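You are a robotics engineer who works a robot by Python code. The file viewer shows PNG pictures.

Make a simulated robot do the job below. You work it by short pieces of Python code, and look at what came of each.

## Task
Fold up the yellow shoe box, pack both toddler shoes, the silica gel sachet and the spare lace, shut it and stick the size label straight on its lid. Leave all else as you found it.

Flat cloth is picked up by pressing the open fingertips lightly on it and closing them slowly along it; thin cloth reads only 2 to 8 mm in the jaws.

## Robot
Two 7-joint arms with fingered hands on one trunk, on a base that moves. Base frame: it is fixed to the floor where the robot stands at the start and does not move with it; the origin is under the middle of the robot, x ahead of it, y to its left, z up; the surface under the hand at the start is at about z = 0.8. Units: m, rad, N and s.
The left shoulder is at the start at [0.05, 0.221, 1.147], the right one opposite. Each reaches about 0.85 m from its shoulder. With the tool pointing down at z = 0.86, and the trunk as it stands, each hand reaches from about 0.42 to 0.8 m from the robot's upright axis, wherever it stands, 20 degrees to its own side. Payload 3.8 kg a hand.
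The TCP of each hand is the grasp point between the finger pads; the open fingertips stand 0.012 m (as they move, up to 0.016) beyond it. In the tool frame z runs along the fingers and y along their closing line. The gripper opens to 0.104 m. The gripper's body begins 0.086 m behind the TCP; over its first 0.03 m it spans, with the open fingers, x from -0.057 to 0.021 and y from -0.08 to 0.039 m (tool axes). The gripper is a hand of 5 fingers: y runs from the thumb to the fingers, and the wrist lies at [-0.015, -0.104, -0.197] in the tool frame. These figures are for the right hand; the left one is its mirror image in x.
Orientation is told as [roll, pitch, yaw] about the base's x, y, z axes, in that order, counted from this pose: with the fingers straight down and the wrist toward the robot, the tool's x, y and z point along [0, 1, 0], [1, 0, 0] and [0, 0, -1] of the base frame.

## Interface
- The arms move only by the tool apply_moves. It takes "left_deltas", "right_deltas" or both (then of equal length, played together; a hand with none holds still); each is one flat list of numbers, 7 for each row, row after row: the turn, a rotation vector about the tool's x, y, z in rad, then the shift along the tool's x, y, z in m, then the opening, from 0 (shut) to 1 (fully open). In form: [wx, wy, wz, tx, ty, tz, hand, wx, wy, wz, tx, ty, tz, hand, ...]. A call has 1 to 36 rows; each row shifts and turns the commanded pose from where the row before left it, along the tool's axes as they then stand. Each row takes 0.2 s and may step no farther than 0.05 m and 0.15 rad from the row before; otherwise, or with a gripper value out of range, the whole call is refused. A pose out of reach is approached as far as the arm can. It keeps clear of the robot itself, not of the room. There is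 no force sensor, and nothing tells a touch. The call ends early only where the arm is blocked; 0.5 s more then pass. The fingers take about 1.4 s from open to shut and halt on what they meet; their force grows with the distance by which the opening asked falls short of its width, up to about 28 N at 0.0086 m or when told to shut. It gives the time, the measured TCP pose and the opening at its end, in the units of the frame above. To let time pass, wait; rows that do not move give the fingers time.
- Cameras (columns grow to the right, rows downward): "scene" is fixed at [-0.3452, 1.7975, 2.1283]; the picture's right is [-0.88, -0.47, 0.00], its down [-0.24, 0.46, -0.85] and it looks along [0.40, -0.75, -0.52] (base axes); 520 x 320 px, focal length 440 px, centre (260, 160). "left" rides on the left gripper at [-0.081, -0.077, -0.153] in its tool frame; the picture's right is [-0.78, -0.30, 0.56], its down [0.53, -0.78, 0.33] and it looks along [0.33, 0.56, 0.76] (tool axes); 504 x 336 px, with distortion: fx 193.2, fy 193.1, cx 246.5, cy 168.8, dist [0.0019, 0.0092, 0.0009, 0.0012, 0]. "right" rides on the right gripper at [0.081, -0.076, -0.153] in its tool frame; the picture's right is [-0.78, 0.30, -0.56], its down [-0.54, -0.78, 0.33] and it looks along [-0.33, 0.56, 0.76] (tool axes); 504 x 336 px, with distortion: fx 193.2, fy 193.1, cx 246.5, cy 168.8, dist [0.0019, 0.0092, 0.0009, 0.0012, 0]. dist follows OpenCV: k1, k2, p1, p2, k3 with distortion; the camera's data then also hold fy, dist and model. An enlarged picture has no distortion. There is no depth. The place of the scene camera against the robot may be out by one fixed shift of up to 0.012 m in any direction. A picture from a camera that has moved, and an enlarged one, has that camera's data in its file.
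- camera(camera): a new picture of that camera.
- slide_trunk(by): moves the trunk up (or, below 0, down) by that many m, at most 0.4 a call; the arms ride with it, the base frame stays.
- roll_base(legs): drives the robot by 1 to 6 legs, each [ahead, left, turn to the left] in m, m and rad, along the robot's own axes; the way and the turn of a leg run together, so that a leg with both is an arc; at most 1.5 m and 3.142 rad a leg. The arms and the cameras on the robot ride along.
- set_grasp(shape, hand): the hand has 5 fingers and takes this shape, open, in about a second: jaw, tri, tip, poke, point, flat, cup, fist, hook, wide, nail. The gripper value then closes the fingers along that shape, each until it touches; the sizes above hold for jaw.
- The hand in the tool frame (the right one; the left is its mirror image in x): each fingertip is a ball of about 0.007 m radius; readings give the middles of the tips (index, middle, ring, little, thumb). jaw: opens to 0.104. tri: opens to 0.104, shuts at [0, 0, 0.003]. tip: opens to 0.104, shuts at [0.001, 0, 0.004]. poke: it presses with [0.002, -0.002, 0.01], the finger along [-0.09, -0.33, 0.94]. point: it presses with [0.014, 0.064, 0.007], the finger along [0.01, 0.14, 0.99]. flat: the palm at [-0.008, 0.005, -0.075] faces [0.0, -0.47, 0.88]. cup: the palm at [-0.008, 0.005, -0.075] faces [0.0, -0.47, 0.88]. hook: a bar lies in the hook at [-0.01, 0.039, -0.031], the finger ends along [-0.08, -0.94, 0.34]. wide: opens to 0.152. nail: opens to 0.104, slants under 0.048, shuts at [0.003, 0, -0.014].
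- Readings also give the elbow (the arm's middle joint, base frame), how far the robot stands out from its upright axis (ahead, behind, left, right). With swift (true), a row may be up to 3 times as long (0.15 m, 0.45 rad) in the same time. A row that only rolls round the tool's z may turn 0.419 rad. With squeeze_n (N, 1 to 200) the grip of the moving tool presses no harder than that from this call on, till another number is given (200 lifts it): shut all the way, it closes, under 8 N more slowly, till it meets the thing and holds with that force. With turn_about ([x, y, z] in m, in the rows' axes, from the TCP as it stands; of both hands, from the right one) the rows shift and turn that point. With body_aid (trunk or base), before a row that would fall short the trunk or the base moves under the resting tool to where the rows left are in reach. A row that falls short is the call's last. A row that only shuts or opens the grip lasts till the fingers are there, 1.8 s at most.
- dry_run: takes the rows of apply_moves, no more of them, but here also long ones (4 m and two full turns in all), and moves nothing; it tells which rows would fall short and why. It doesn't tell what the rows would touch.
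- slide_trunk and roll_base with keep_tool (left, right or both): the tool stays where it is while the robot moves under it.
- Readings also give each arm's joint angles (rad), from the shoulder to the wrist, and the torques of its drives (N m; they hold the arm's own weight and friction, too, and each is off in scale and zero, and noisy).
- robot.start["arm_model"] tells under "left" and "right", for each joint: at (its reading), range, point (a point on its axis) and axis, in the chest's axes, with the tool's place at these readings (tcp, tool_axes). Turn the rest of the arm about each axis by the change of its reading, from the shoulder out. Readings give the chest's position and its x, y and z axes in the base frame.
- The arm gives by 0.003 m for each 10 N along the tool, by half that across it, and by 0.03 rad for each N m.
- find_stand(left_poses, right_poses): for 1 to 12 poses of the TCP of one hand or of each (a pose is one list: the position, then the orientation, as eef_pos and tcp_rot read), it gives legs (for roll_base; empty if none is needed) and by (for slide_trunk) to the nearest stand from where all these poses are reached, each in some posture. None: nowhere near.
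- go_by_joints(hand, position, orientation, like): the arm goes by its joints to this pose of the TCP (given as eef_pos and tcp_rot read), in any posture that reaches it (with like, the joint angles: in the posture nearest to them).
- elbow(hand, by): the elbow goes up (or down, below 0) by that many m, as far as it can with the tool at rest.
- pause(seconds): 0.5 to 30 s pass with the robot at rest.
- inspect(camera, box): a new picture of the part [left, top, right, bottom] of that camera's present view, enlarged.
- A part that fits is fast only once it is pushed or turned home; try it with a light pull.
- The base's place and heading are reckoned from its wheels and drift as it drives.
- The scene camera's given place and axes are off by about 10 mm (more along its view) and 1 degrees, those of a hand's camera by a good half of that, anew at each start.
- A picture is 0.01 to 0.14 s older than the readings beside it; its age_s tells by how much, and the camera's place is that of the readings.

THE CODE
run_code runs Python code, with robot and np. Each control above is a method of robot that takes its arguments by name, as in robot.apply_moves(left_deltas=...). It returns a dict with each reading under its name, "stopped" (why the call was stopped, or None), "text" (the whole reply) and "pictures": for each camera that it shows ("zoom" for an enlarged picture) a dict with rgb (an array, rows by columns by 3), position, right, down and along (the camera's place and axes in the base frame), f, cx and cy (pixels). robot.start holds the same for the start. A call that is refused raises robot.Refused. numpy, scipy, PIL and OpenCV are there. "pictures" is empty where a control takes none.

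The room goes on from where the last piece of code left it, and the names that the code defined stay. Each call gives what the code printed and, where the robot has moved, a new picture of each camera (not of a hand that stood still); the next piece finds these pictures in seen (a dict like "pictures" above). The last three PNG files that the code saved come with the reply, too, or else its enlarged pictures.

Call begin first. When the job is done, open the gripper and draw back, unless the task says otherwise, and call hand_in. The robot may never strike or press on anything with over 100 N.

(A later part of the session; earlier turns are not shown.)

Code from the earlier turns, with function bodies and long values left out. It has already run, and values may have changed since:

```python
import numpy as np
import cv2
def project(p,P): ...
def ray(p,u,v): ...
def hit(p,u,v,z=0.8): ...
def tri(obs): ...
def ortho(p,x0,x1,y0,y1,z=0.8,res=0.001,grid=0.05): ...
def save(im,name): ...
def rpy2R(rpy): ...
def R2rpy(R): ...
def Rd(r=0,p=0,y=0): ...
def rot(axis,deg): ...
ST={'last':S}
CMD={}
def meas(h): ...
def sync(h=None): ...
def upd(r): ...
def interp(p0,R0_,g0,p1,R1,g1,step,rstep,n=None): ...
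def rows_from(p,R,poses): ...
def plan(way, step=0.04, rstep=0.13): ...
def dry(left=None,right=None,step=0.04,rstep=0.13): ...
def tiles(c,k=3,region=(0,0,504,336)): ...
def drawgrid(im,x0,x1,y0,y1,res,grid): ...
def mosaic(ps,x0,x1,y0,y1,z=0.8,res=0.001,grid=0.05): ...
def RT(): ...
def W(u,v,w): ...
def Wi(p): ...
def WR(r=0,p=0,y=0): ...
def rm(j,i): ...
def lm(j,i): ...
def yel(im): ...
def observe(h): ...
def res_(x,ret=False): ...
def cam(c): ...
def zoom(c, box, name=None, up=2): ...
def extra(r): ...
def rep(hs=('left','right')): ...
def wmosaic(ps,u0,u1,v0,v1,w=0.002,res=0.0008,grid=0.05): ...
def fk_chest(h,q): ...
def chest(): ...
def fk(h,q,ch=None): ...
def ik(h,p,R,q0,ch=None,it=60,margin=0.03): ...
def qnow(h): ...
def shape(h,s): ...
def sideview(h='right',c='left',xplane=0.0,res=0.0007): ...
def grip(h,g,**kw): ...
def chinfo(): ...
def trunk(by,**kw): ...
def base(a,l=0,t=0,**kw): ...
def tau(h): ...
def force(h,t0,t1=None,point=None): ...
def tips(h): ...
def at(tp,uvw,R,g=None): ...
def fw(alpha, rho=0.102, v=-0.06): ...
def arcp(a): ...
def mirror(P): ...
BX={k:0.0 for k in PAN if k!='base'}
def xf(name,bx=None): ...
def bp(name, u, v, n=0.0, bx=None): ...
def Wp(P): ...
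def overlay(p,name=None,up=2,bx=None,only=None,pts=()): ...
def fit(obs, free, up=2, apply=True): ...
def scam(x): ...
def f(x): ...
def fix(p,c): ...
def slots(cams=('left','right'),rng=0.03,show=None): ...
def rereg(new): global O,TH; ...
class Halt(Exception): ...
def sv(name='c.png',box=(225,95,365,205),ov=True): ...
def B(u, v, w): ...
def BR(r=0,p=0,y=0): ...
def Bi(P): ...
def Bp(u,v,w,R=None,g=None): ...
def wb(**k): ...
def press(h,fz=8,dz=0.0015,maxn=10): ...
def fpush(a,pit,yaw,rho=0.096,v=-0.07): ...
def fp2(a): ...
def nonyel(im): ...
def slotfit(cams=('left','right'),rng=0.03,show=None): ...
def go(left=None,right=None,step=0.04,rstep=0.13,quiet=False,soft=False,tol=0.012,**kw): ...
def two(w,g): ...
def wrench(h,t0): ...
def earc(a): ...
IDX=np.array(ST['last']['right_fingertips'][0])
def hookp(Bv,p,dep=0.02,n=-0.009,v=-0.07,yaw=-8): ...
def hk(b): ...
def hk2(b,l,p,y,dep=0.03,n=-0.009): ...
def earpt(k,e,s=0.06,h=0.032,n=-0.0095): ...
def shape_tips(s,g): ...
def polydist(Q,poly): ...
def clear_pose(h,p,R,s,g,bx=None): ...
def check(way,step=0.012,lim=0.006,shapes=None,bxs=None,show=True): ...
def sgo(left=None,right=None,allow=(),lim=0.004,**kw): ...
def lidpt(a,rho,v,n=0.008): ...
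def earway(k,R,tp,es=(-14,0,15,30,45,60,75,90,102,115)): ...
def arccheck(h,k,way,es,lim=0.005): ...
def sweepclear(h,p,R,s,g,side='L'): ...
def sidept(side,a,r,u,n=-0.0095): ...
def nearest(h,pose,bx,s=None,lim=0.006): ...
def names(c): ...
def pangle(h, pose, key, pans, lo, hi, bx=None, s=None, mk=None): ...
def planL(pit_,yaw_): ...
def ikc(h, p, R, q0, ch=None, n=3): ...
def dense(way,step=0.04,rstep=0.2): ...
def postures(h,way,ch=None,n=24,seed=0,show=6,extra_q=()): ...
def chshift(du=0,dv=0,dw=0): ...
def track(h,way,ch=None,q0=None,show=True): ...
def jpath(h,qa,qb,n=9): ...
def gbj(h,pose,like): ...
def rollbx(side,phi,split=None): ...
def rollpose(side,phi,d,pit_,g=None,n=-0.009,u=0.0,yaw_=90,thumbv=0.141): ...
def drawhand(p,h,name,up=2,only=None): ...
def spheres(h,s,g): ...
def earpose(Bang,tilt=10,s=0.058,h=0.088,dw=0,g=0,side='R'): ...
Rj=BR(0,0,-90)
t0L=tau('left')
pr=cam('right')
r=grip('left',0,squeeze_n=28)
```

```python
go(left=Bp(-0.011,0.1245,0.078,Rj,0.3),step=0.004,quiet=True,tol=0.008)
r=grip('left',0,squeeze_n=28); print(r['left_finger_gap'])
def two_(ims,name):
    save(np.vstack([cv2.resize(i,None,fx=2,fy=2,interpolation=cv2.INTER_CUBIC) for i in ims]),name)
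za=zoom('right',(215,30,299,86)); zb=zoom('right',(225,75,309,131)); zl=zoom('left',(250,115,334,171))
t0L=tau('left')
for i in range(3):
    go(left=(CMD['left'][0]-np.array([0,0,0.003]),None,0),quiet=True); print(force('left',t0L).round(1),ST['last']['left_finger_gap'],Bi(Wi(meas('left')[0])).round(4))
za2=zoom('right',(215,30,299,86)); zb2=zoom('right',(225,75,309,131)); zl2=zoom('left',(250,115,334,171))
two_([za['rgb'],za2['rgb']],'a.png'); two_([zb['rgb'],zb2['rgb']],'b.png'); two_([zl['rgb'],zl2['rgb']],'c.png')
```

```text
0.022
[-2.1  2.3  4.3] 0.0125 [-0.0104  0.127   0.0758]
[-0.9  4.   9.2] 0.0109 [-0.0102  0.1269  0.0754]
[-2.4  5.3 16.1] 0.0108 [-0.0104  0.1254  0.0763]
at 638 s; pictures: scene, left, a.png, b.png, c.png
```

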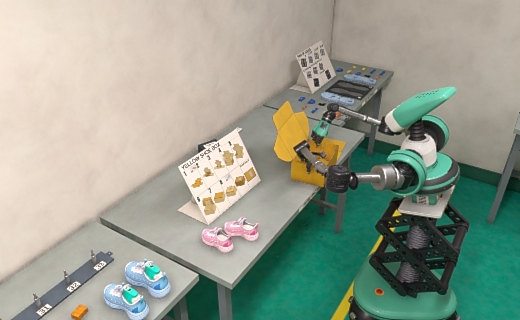

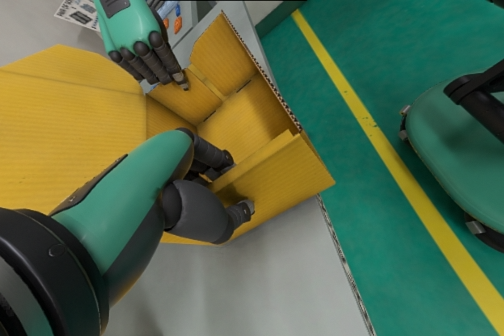

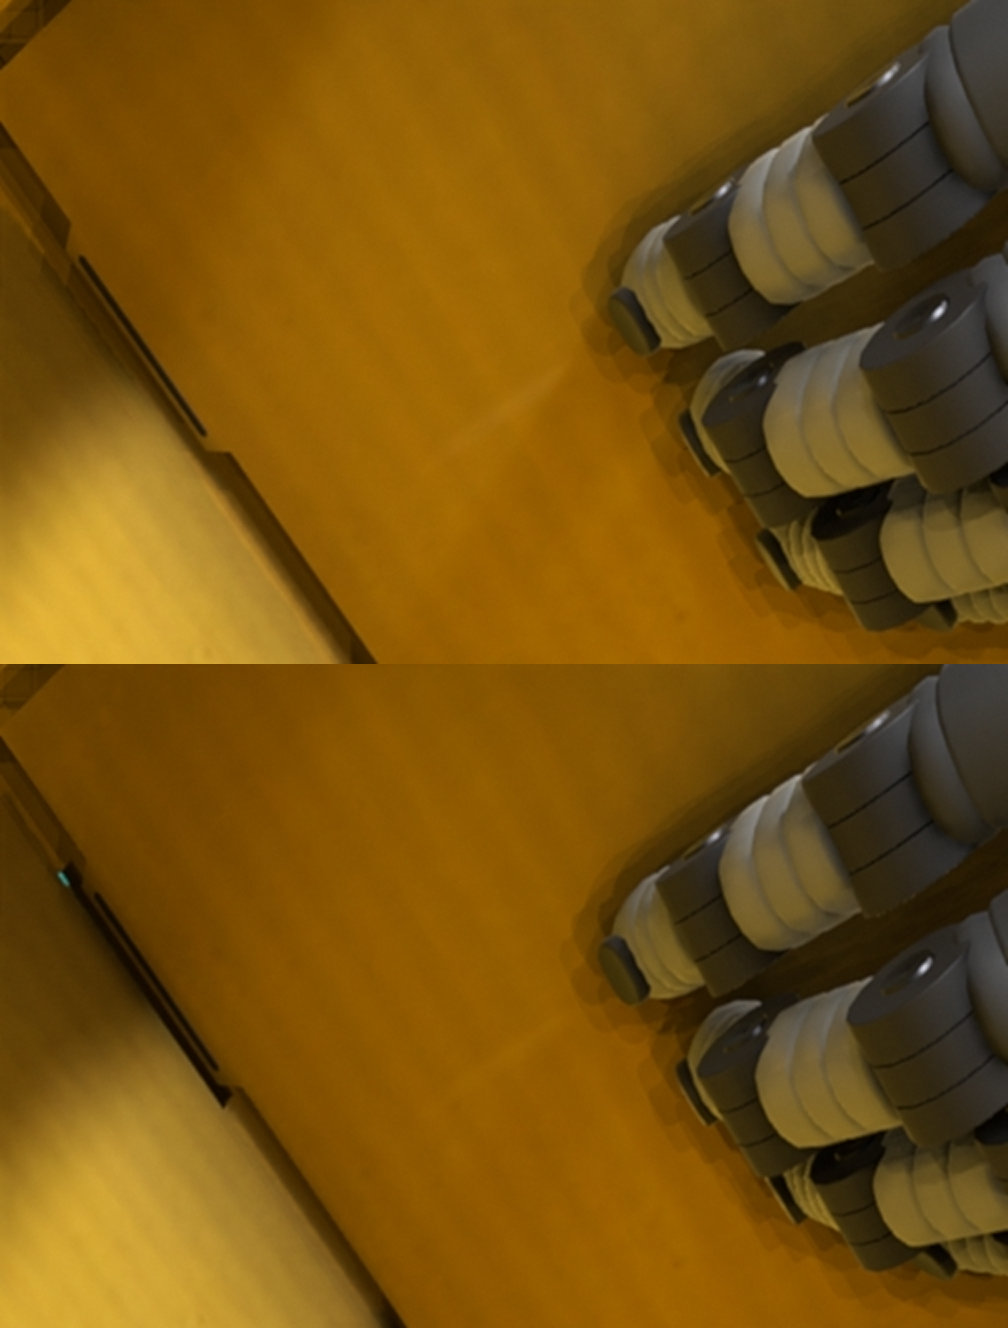

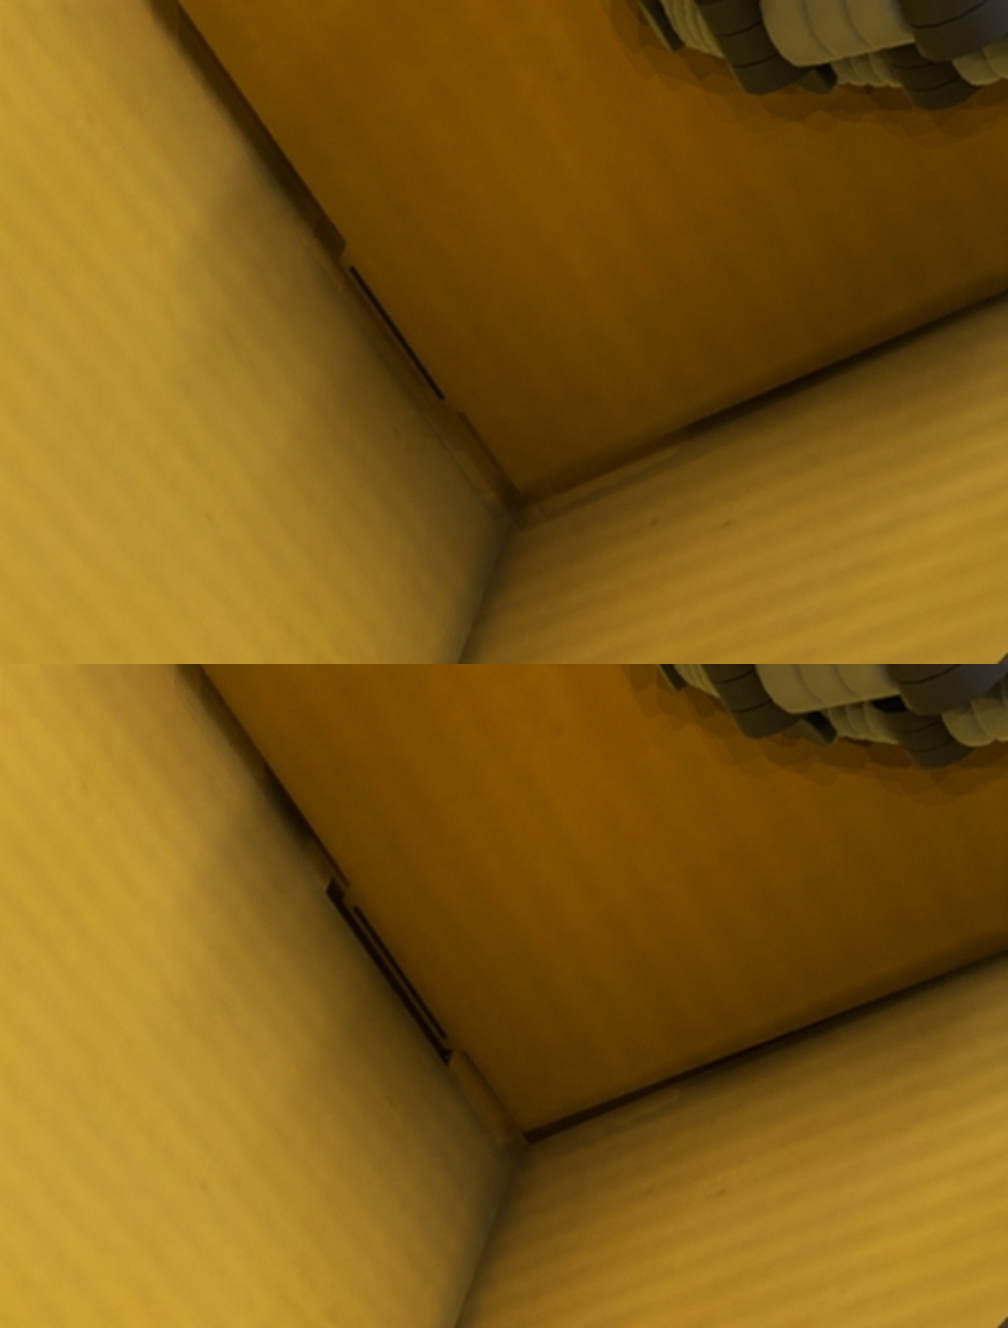

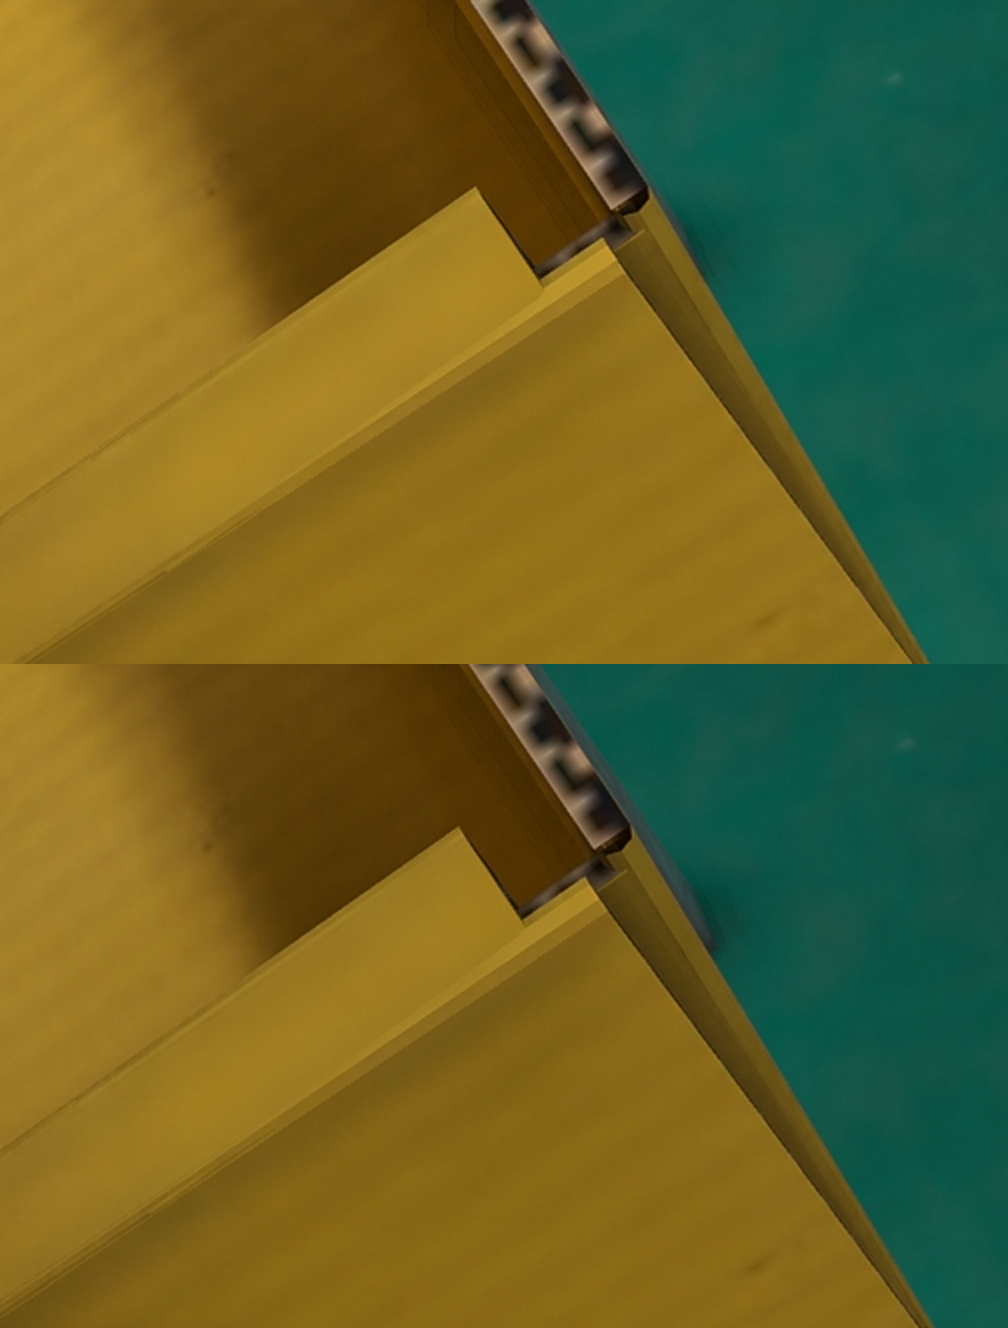

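```python
go(left=Bp(-0.011,0.1255,0.078,Rj,0),quiet=True)
grip('left',0.25)
go(left=Bp(-0.011,0.1255,0.086,Rj,0.25),quiet=True)
grip('left',0,squeeze_n=200); r=grip('left',0); print(r['left_finger_gap'])
t0L=tau('left'); ims=[]
for i in range(6):
    go(left=(CMD['left'][0]-np.array([0,0,0.003]),None,0),quiet=True,tol=0.02); F=force('left',t0L)
    print(F.round(1),ST['last']['left_finger_gap'],Bi(Wi(meas('left')[0])).round(4),Bi(tips('left'))[:,2].round(4))
    ims.append(zoom('right',(205,40,289,96))['rgb'][20:230,40:250])
    if F[2]>28: break
while len(ims)<6: ims.append(ims[0]*0)
save(cv2.resize(np.vstack([np.hstack(ims[:3]),np.hstack(ims[3:])]),None,fx=2,fy=2,interpolation=cv2.INTER_CUBIC),'a.png')
```

```text
0.01
[-1.3  1.1  2.8] 0.01 [-0.0108  0.1283  0.083 ] [0.0794 0.0797 0.0842 0.0962 0.0805]
[-2.1  1.6  8.9] 0.0101 [-0.0108  0.1283  0.0826] [0.079  0.0804 0.0839 0.0959 0.0801]
[-2.8  2.5 13.1] 0.0098 [-0.0106  0.1279  0.0829] [0.0793 0.0807 0.0844 0.0948 0.0804]
[-3.2  3.  19.1] 0.0106 [-0.0107  0.1278  0.0825] [0.0797 0.0804 0.0841 0.0948 0.0811]
[-3.4  4.4 25.1] 0.0111 [-0.0106  0.1276  0.0816] [0.0788 0.0796 0.0834 0.094  0.0802]
[-3.9  5.2 30.1] 0.0118 [-0.0104  0.1276  0.0811] [0.0783 0.079  0.0827 0.0937 0.0797]
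at 646 s; pictures: scene, left, a.png
```

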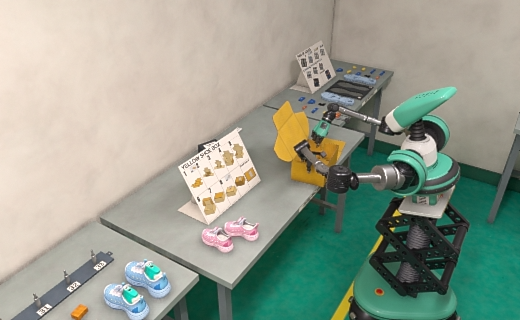

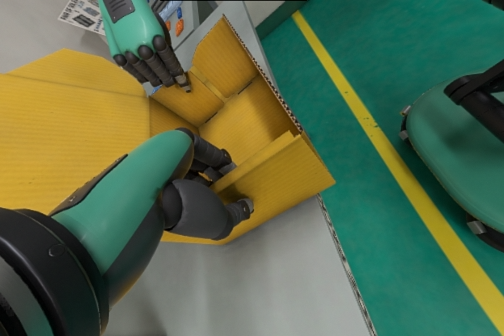

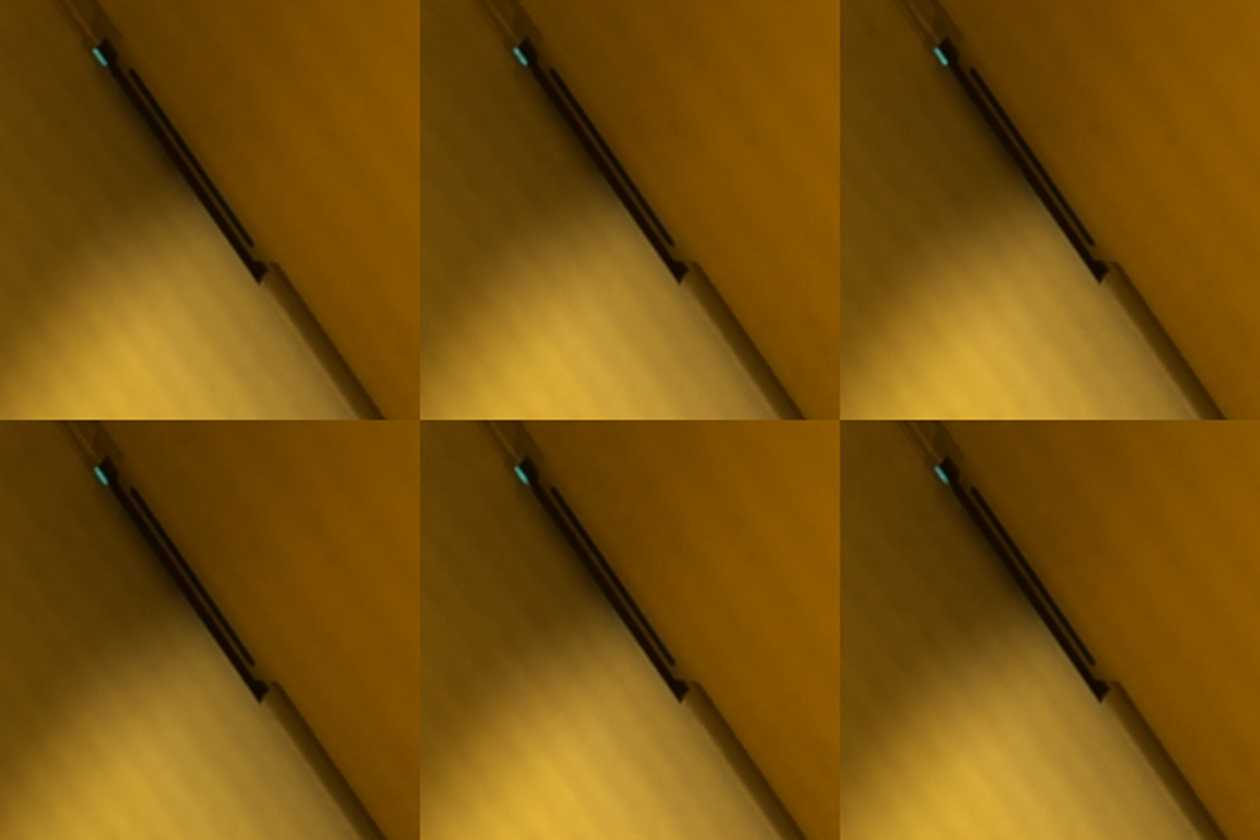

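```python
go(left=(CMD['left'][0]+np.array([0,0,0.011]),None,0),quiet=True,tol=0.02); print(force('left',t0L).round(1))
zA=zoom('right',(205,40,289,96)); zB=zoom('right',(225,75,309,131))
go(right=earpose(91.5,tilt=15),quiet=True)
grip('right',0.45)
sgo(right=[earpose(90,tilt=15,dw=0.07,g=0.45)],lim=0.0)
overlay(cam('right'),'r.png'); overlay(cam('left'),'l.png'); sv('c.png',(275,110,375,200)); rep()
```

```text
[-1.3  1.7  9.1]
check(6): clear
right W [-0.0366 -0.0876  0.1592] rpy [-15.1   0.   98.7] gap 0.0477 tip err mm [0.1 0.8 0.2] deg [ 0.  -0.1 -0.1] q [ 1.51  0.53 -0.82  1.32  1.61 -1.54 -1.12]
left W [-0.1135  0.1532  0.0823] rpy [ -0.1  -0.2 -81.5] gap 0.0111 jaw err mm [-0.1  1.   3.3] deg [-0.2  0.  -0.3] q [ 2.04  0.93 -1.86  1.66 -0.95  1.    2.26]
right W [-0.0366 -0.0876  0.1592] rpy [-15.1   0.   98.7] gap 0.0477 tip err mm [0.1 0.8 0.2] deg [ 0.  -0.1 -0.1] q [ 1.51  0.53 -0.82  1.32  1.61 -1.54 -1.12]
at 650 s; pictures: scene, right, r.png, l.png, c.png
```

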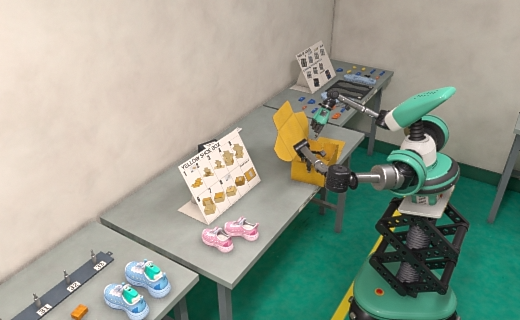

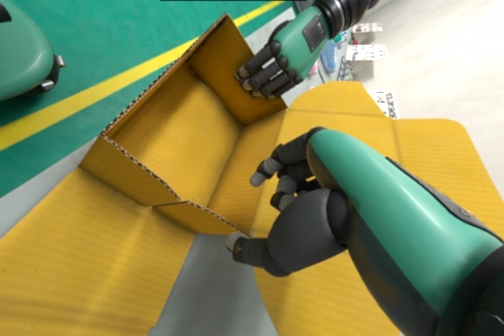

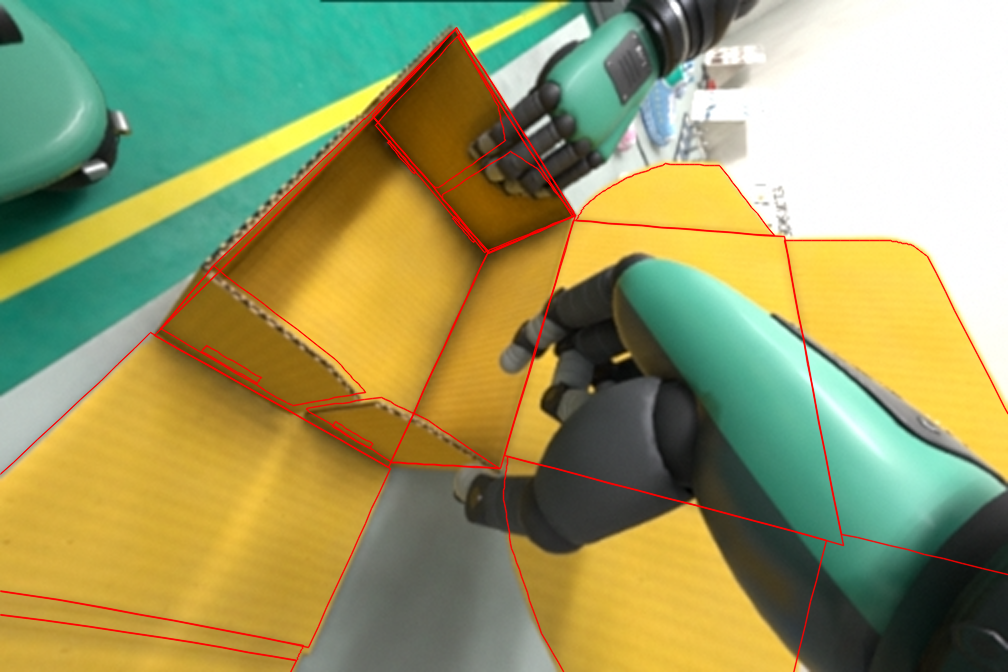

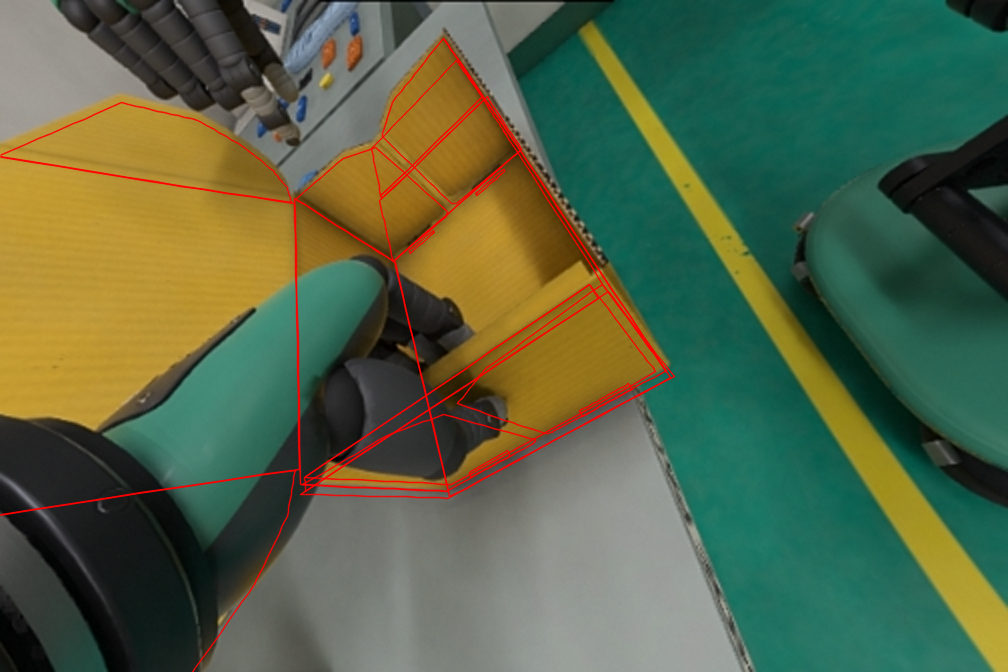

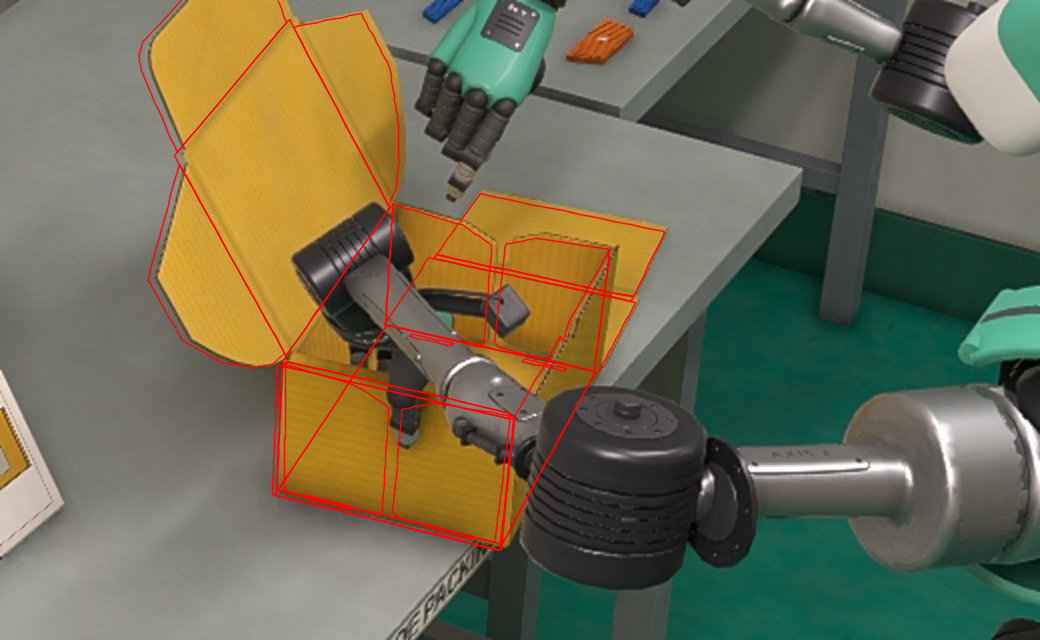

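```python
BX['B']=90.5
sgo(right=Bp(-0.01,-0.07,0.19,BR(0,-10,80),0.5))
shape('right','point')
for pit_,yaw_ in((-10,90),(-15,75),(-10,60),(-5,105)):
    Rr=BR(0,pit_,yaw_)
    w1=[at(IDX,B(-0.04,0.05,0.16),Rr,1.0),at(IDX,B(-0.04,0.06,0.05),Rr,1.0),at(IDX,B(-0.045,0.095,0.02),Rr,1.0),at(IDX,B(-0.045,0.112,0.02),Rr,1.0)]
    print(pit_,yaw_,end=' '); check(dict(right=w1))
for pit_,yaw_ in((-25,90),(-25,60),(-30,45)):
    Rr=BR(0,pit_,yaw_)
    w2=[at(IDX,B(-0.06,0.06,0.17),Rr,1.0),at(IDX,B(-0.062,0.122,0.14),Rr,1.0),at(IDX,B(-0.062,0.122,0.125),Rr,1.0)]
    print(pit_,yaw_,end=' '); check(dict(right=w2))
```

```text
check(7): clear
right W [-0.0836 -0.0407  0.1895] rpy [ 0.1 -9.8 88.7] gap 0.051 tip err mm [-1.   0.2 -0.5] deg [-0.2  0.1 -0. ] q [ 1.49  0.49 -0.77  1.38  1.72 -1.55 -0.74]
-10 90 check(23): r idx-eFL 4@22; r idx-iL 1@22
-15 75 check(23): r wrist-eFR 3@20; r wrist-F -7@22; r thumb-F 5@22; r palm-F 6@22; r idx-eFL 3@22; r idx-iL 0@22
-10 60 check(24): r wrist-F -11@21; r thumb-F -16@22; r palm-F -14@23; r idx-eFL 3@23; r idx-iL 0@23
-5 105 check(22): hands - 1@21; r idx-eFL 4@21; r idx-iL 1@21
-25 90 check(16): hands - 6@14; r idx-eFL 4@15; r idx-sL 4@15; r idx-rL 2@15; r idx-iL 2@15
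-25 60 check(18): r idx-eFL 4@17; r idx-sL 4@17; r idx-rL 2@17; r idx-iL 2@17
-30 45 check(19): r idx-eFL 4@18; r idx-sL 4@18; r idx-rL 2@18; r idx-iL 2@18
at 653 s; pictures: scene, right
```

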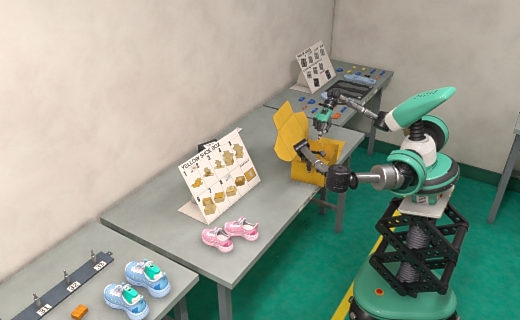

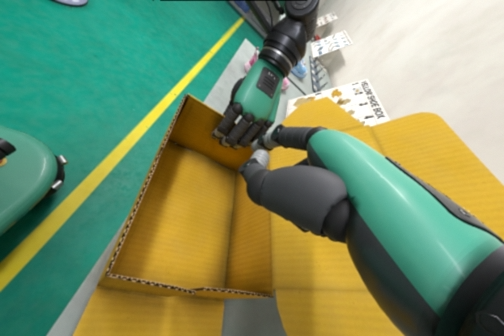

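```python
def zoomat(c,P,wd=84,name=None,up=2):
    p=cam(c); uv=project(p,Wp(P)); ht=wd*2/3
    H_,W_=p['rgb'].shape[:2]
    x=float(np.clip(uv[0]-wd/2,0,W_-wd)); y=float(np.clip(uv[1]-ht/2,0,H_-ht))
    return zoom(c,(x,y,x+wd,y+ht),name,up)
Rr=BR(0,0,60)
sgo(right=Bp(0.005,-0.02,0.17,Rr,1.0))
zC=zoomat('right',B(-0.046,0.122,0.002),60,'a.png'); print(Bi(Wi(np.array(zC['position']))).round(3),Bi(Wi(np.array(zA['position']))).round(3))
save(cv2.resize(zA['rgb'],None,fx=2,fy=2,interpolation=cv2.INTER_CUBIC),'b.png')
```

```text
check(5): clear
right W [-0.0776  0.0106  0.1711] rpy [ 0.  -0.1 68.6] gap 0.0 point err mm [-2.2 -0.2  1.1] deg [ 0.1 -0.  -0.2] q [ 1.55  0.41 -0.92  1.48  1.43 -1.44 -0.26]
[-0.1   -0.039  0.312] [-0.092 -0.192  0.201]
at 654 s; pictures: scene, right, a.png, b.png
```

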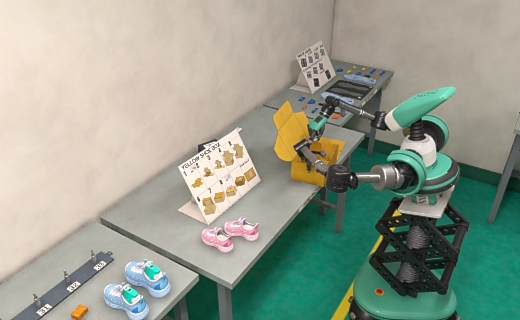

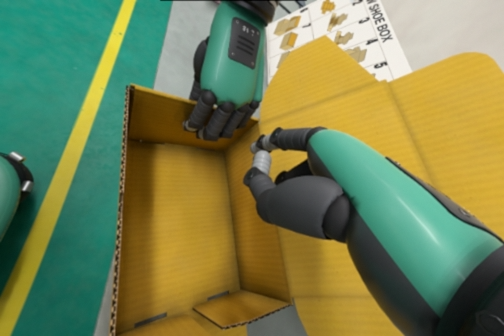

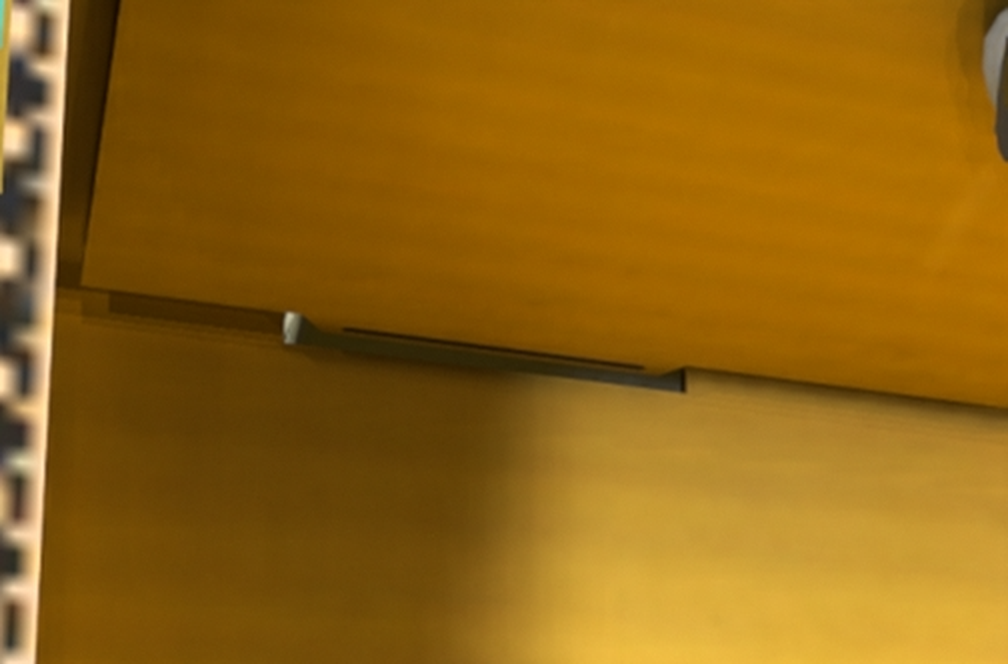

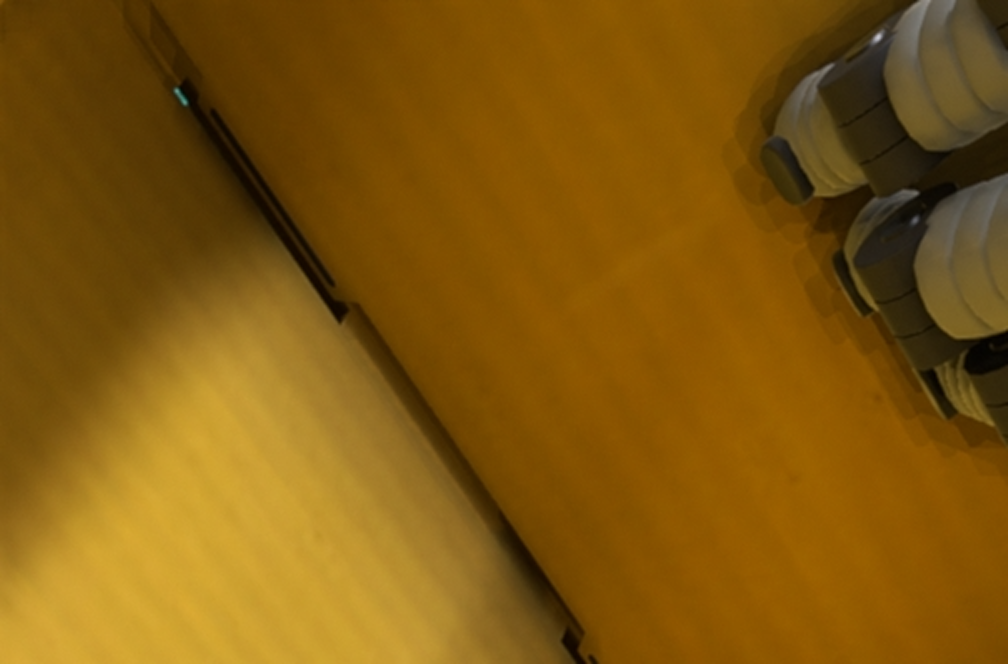

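```python
go(left=(CMD['left'][0]+np.array([0,0,0.003]),None,0),quiet=True)
r=grip('left',0,squeeze_n=7); print(r['left_finger_gap'])
Rr=BR(0,-25,60)
sgo(right=[at(IDX,B(-0.04,0.06,0.19),Rr,1.0),at(IDX,B(-0.058,0.122,0.15),Rr,1.0),at(IDX,B(-0.058,0.122,0.132),Rr,1.0)])
z0=zoom('left',(240,105,324,161))
t0R=tau('right')
for i in range(10):
    go(right=(CMD['right'][0]-np.array([0,0,0.002]),None),quiet=True,tol=0.015); F=force('right',t0R)
    print(F.round(1),Bi(tips('right'))[0].round(4),Bi(Wi(meas('right')[0])).round(4),ST['last']['left_finger_gap'])
    if F[2]>14: break
z1=zoom('left',(240,105,324,161)); two_([z0['rgb'],z1['rgb']],'a.png')
```

```text
0.0106
check(15): clear
right W [-0.1673  0.0851  0.1061] rpy [  0.1 -25.   68.7] gap 0.0 point err mm [0.1 1.8 0. ] deg [ 0.   0.1 -0. ] q [ 1.1   0.59 -0.9   2.03  1.19 -0.91 -0.07]
[-0.1 -0.9  0.5] [-0.0576  0.1217  0.1297] [-0.0739  0.0667  0.1036] 0.0103
[-0.7 -0.6  0.3] [-0.0584  0.1203  0.1267] [-0.0748  0.0653  0.1005] 0.0103
[-0.  -0.8  0.7] [-0.0579  0.123   0.1262] [-0.0738  0.0664  0.0992] 0.0103
[-0.3 -0.6  1.3] [-0.0573  0.1244  0.1261] [-0.0741  0.0672  0.0984] 0.0103
[-0.4 -0.6  2.6] [-0.0571  0.1244  0.1241] [-0.0739  0.0673  0.0964] 0.0105
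[-0.8 -2.3  6. ] [-0.0569  0.1243  0.1261] [-0.0738  0.0674  0.098 ] 0.0112
[-1.2 -2.2  8.6] [-0.0559  0.1246  0.1259] [-0.0732  0.0678  0.0978] 0.0113
[-1.3 -2.3 10.6] [-0.0562  0.1247  0.1256] [-0.0735  0.0678  0.0975] 0.0113
[-3.  -4.1 14.8] [-0.0563  0.1227  0.1245] [-0.0731  0.0661  0.096 ] 0.0113
at 663 s; pictures: scene, right, a.png
```

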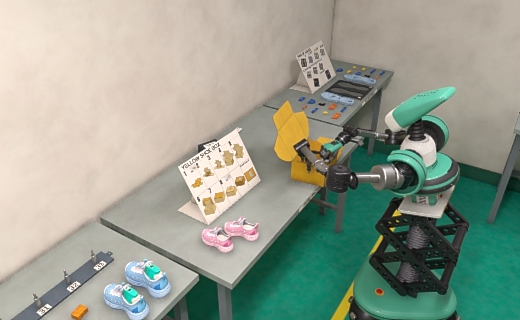

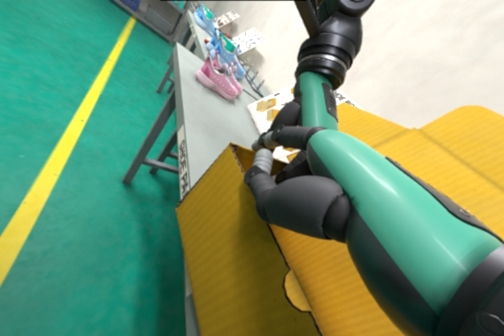

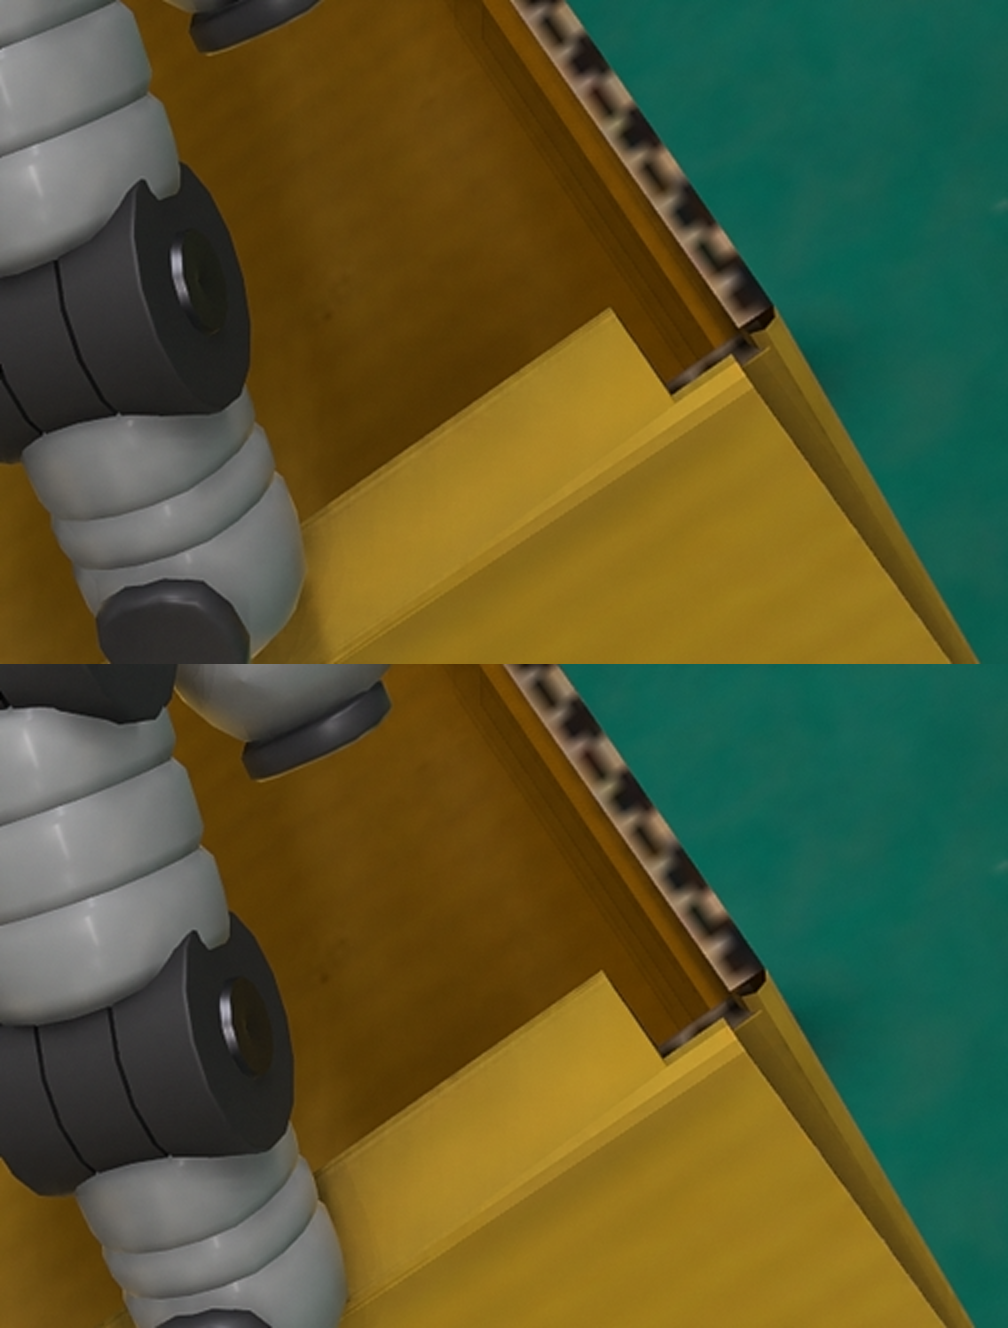

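```python
go(right=[at(IDX,B(-0.058,0.122,0.135),Rr,1.0),at(IDX,B(-0.04,0.06,0.19),Rr,1.0)],quiet=True,tol=0.02)
sgo(right=Bp(0.005,-0.02,0.17,BR(0,0,60),1.0))
z0=zoomat('right',B(-0.03,0.122,0.01),84)
grip('left',0.35)
z1=zoomat('right',B(-0.03,0.122,0.01),84); two_([z0['rgb'],z1['rgb']],'a.png')
```

```text
check(6): clear
right W [-0.0755  0.0123  0.17  ] rpy [ 0.3  0.2 68.8] gap 0.0 point err mm [-0.1  1.5  0. ] deg [-0.1  0.4  0.1] q [ 1.57  0.41 -0.93  1.46  1.44 -1.45 -0.27]
at 667 s; pictures: scene, right, left, a.png
```

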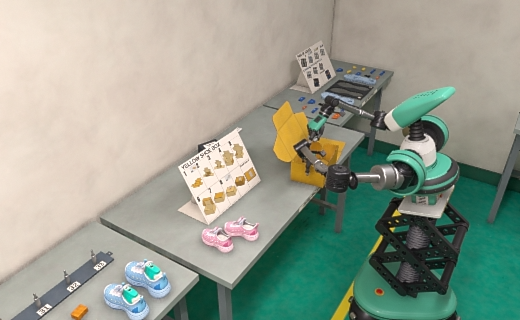

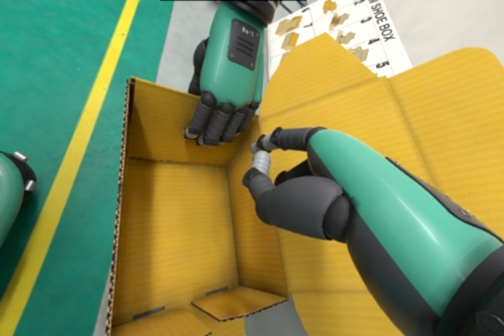

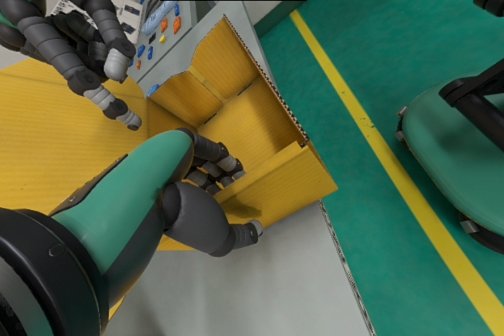

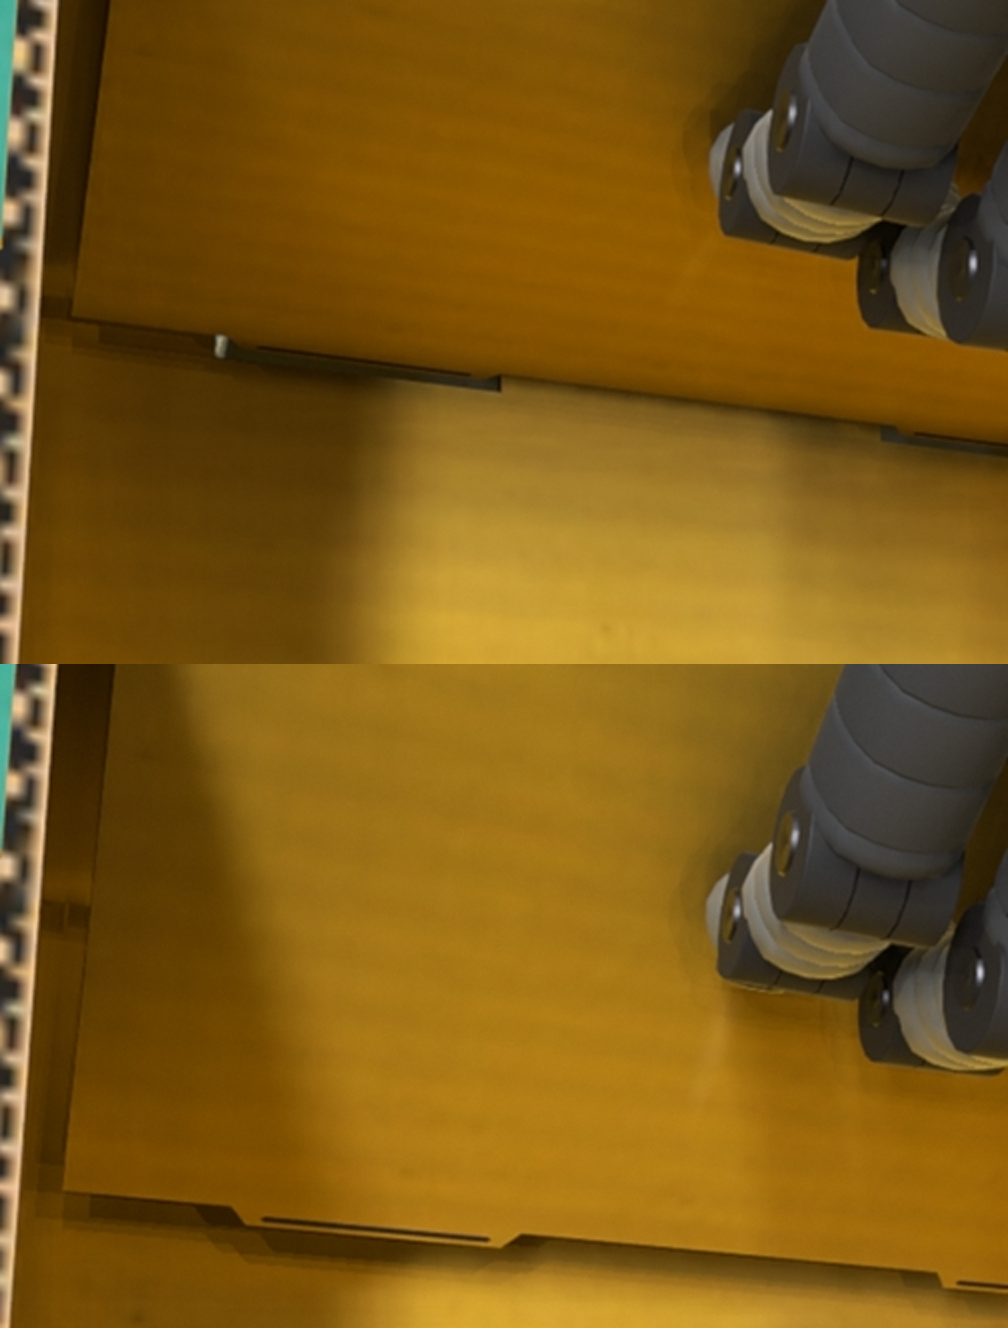

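```python
grip('left',0,squeeze_n=15); r=grip('left',0); print(r['left_finger_gap'])
Rr=BR(0,-30,35)
sgo(right=[at(IDX,B(-0.04,0.05,0.19),BR(0,-20,50),1.0),at(IDX,B(-0.075,0.07,0.15),Rr,1.0)])
z=zoomat('right',B(-0.085,0.125,0.114),50,'a.png'); print(Bi(Wi(np.array(z['position']))).round(3))
overlay(z,'b.png',only=['F','sL','rL','iL','eFL']);
```

```text
0.0156
check(14): clear
right W [-0.1983  0.0416  0.1187] rpy [  0.1 -30.2  43.8] gap 0.0 point err mm [ 0.1  1.7 -0.5] deg [ 0.2 -0.1  0.1] q [ 0.97  0.76 -0.9   2.43  0.51 -1.02  0.66]
[-0.265  0.02   0.207]
at 672 s; pictures: scene, right, left, a.png, b.png
```

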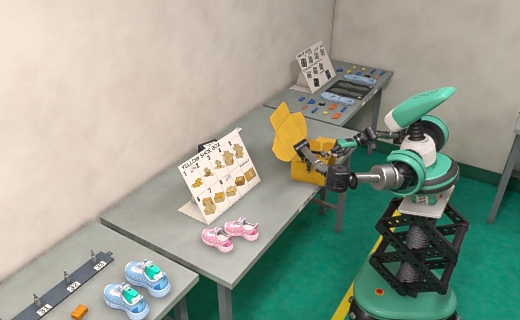

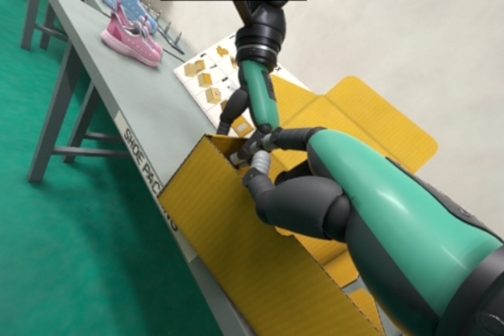

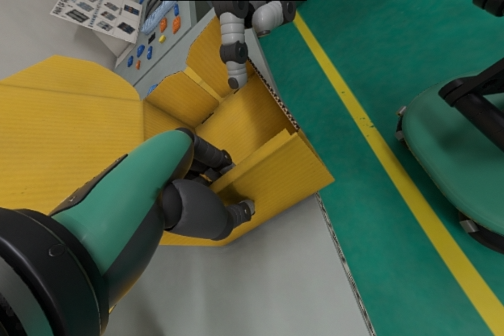

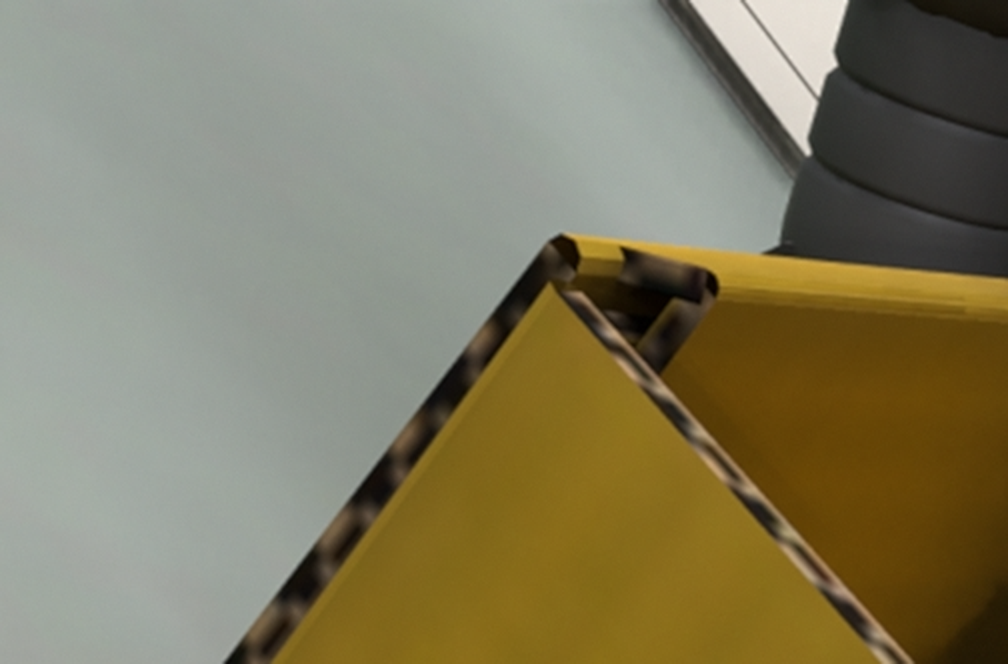

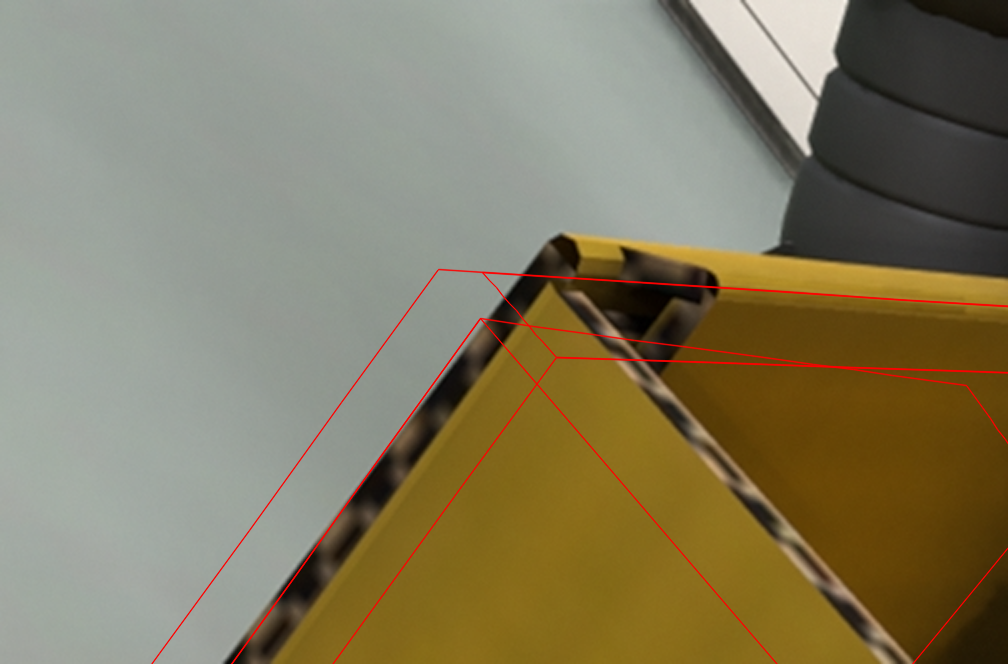

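```python
sgo(right=[at(IDX,B(-0.04,0.0,0.2),BR(0,-10,60),1.0),earpose(90.5,tilt=15,dw=0.09,g=1.0)])
shape('right','tip')
go(right=earpose(90.5,tilt=15,dw=0.06,g=0.45),quiet=True)
pr=cam('right'); overlay(pr,'r.png')
```

```text
check(20): clear
right W [-0.0363 -0.0887  0.1788] rpy [-15.3  -0.1  98.9] gap 0.0 point err mm [ 1.3 -0.1  0.3] deg [0.  0.2 0.2] q [ 1.57  0.55 -0.86  1.31  1.66 -1.54 -1.1 ]
at 677 s; pictures: scene, right, r.png
```

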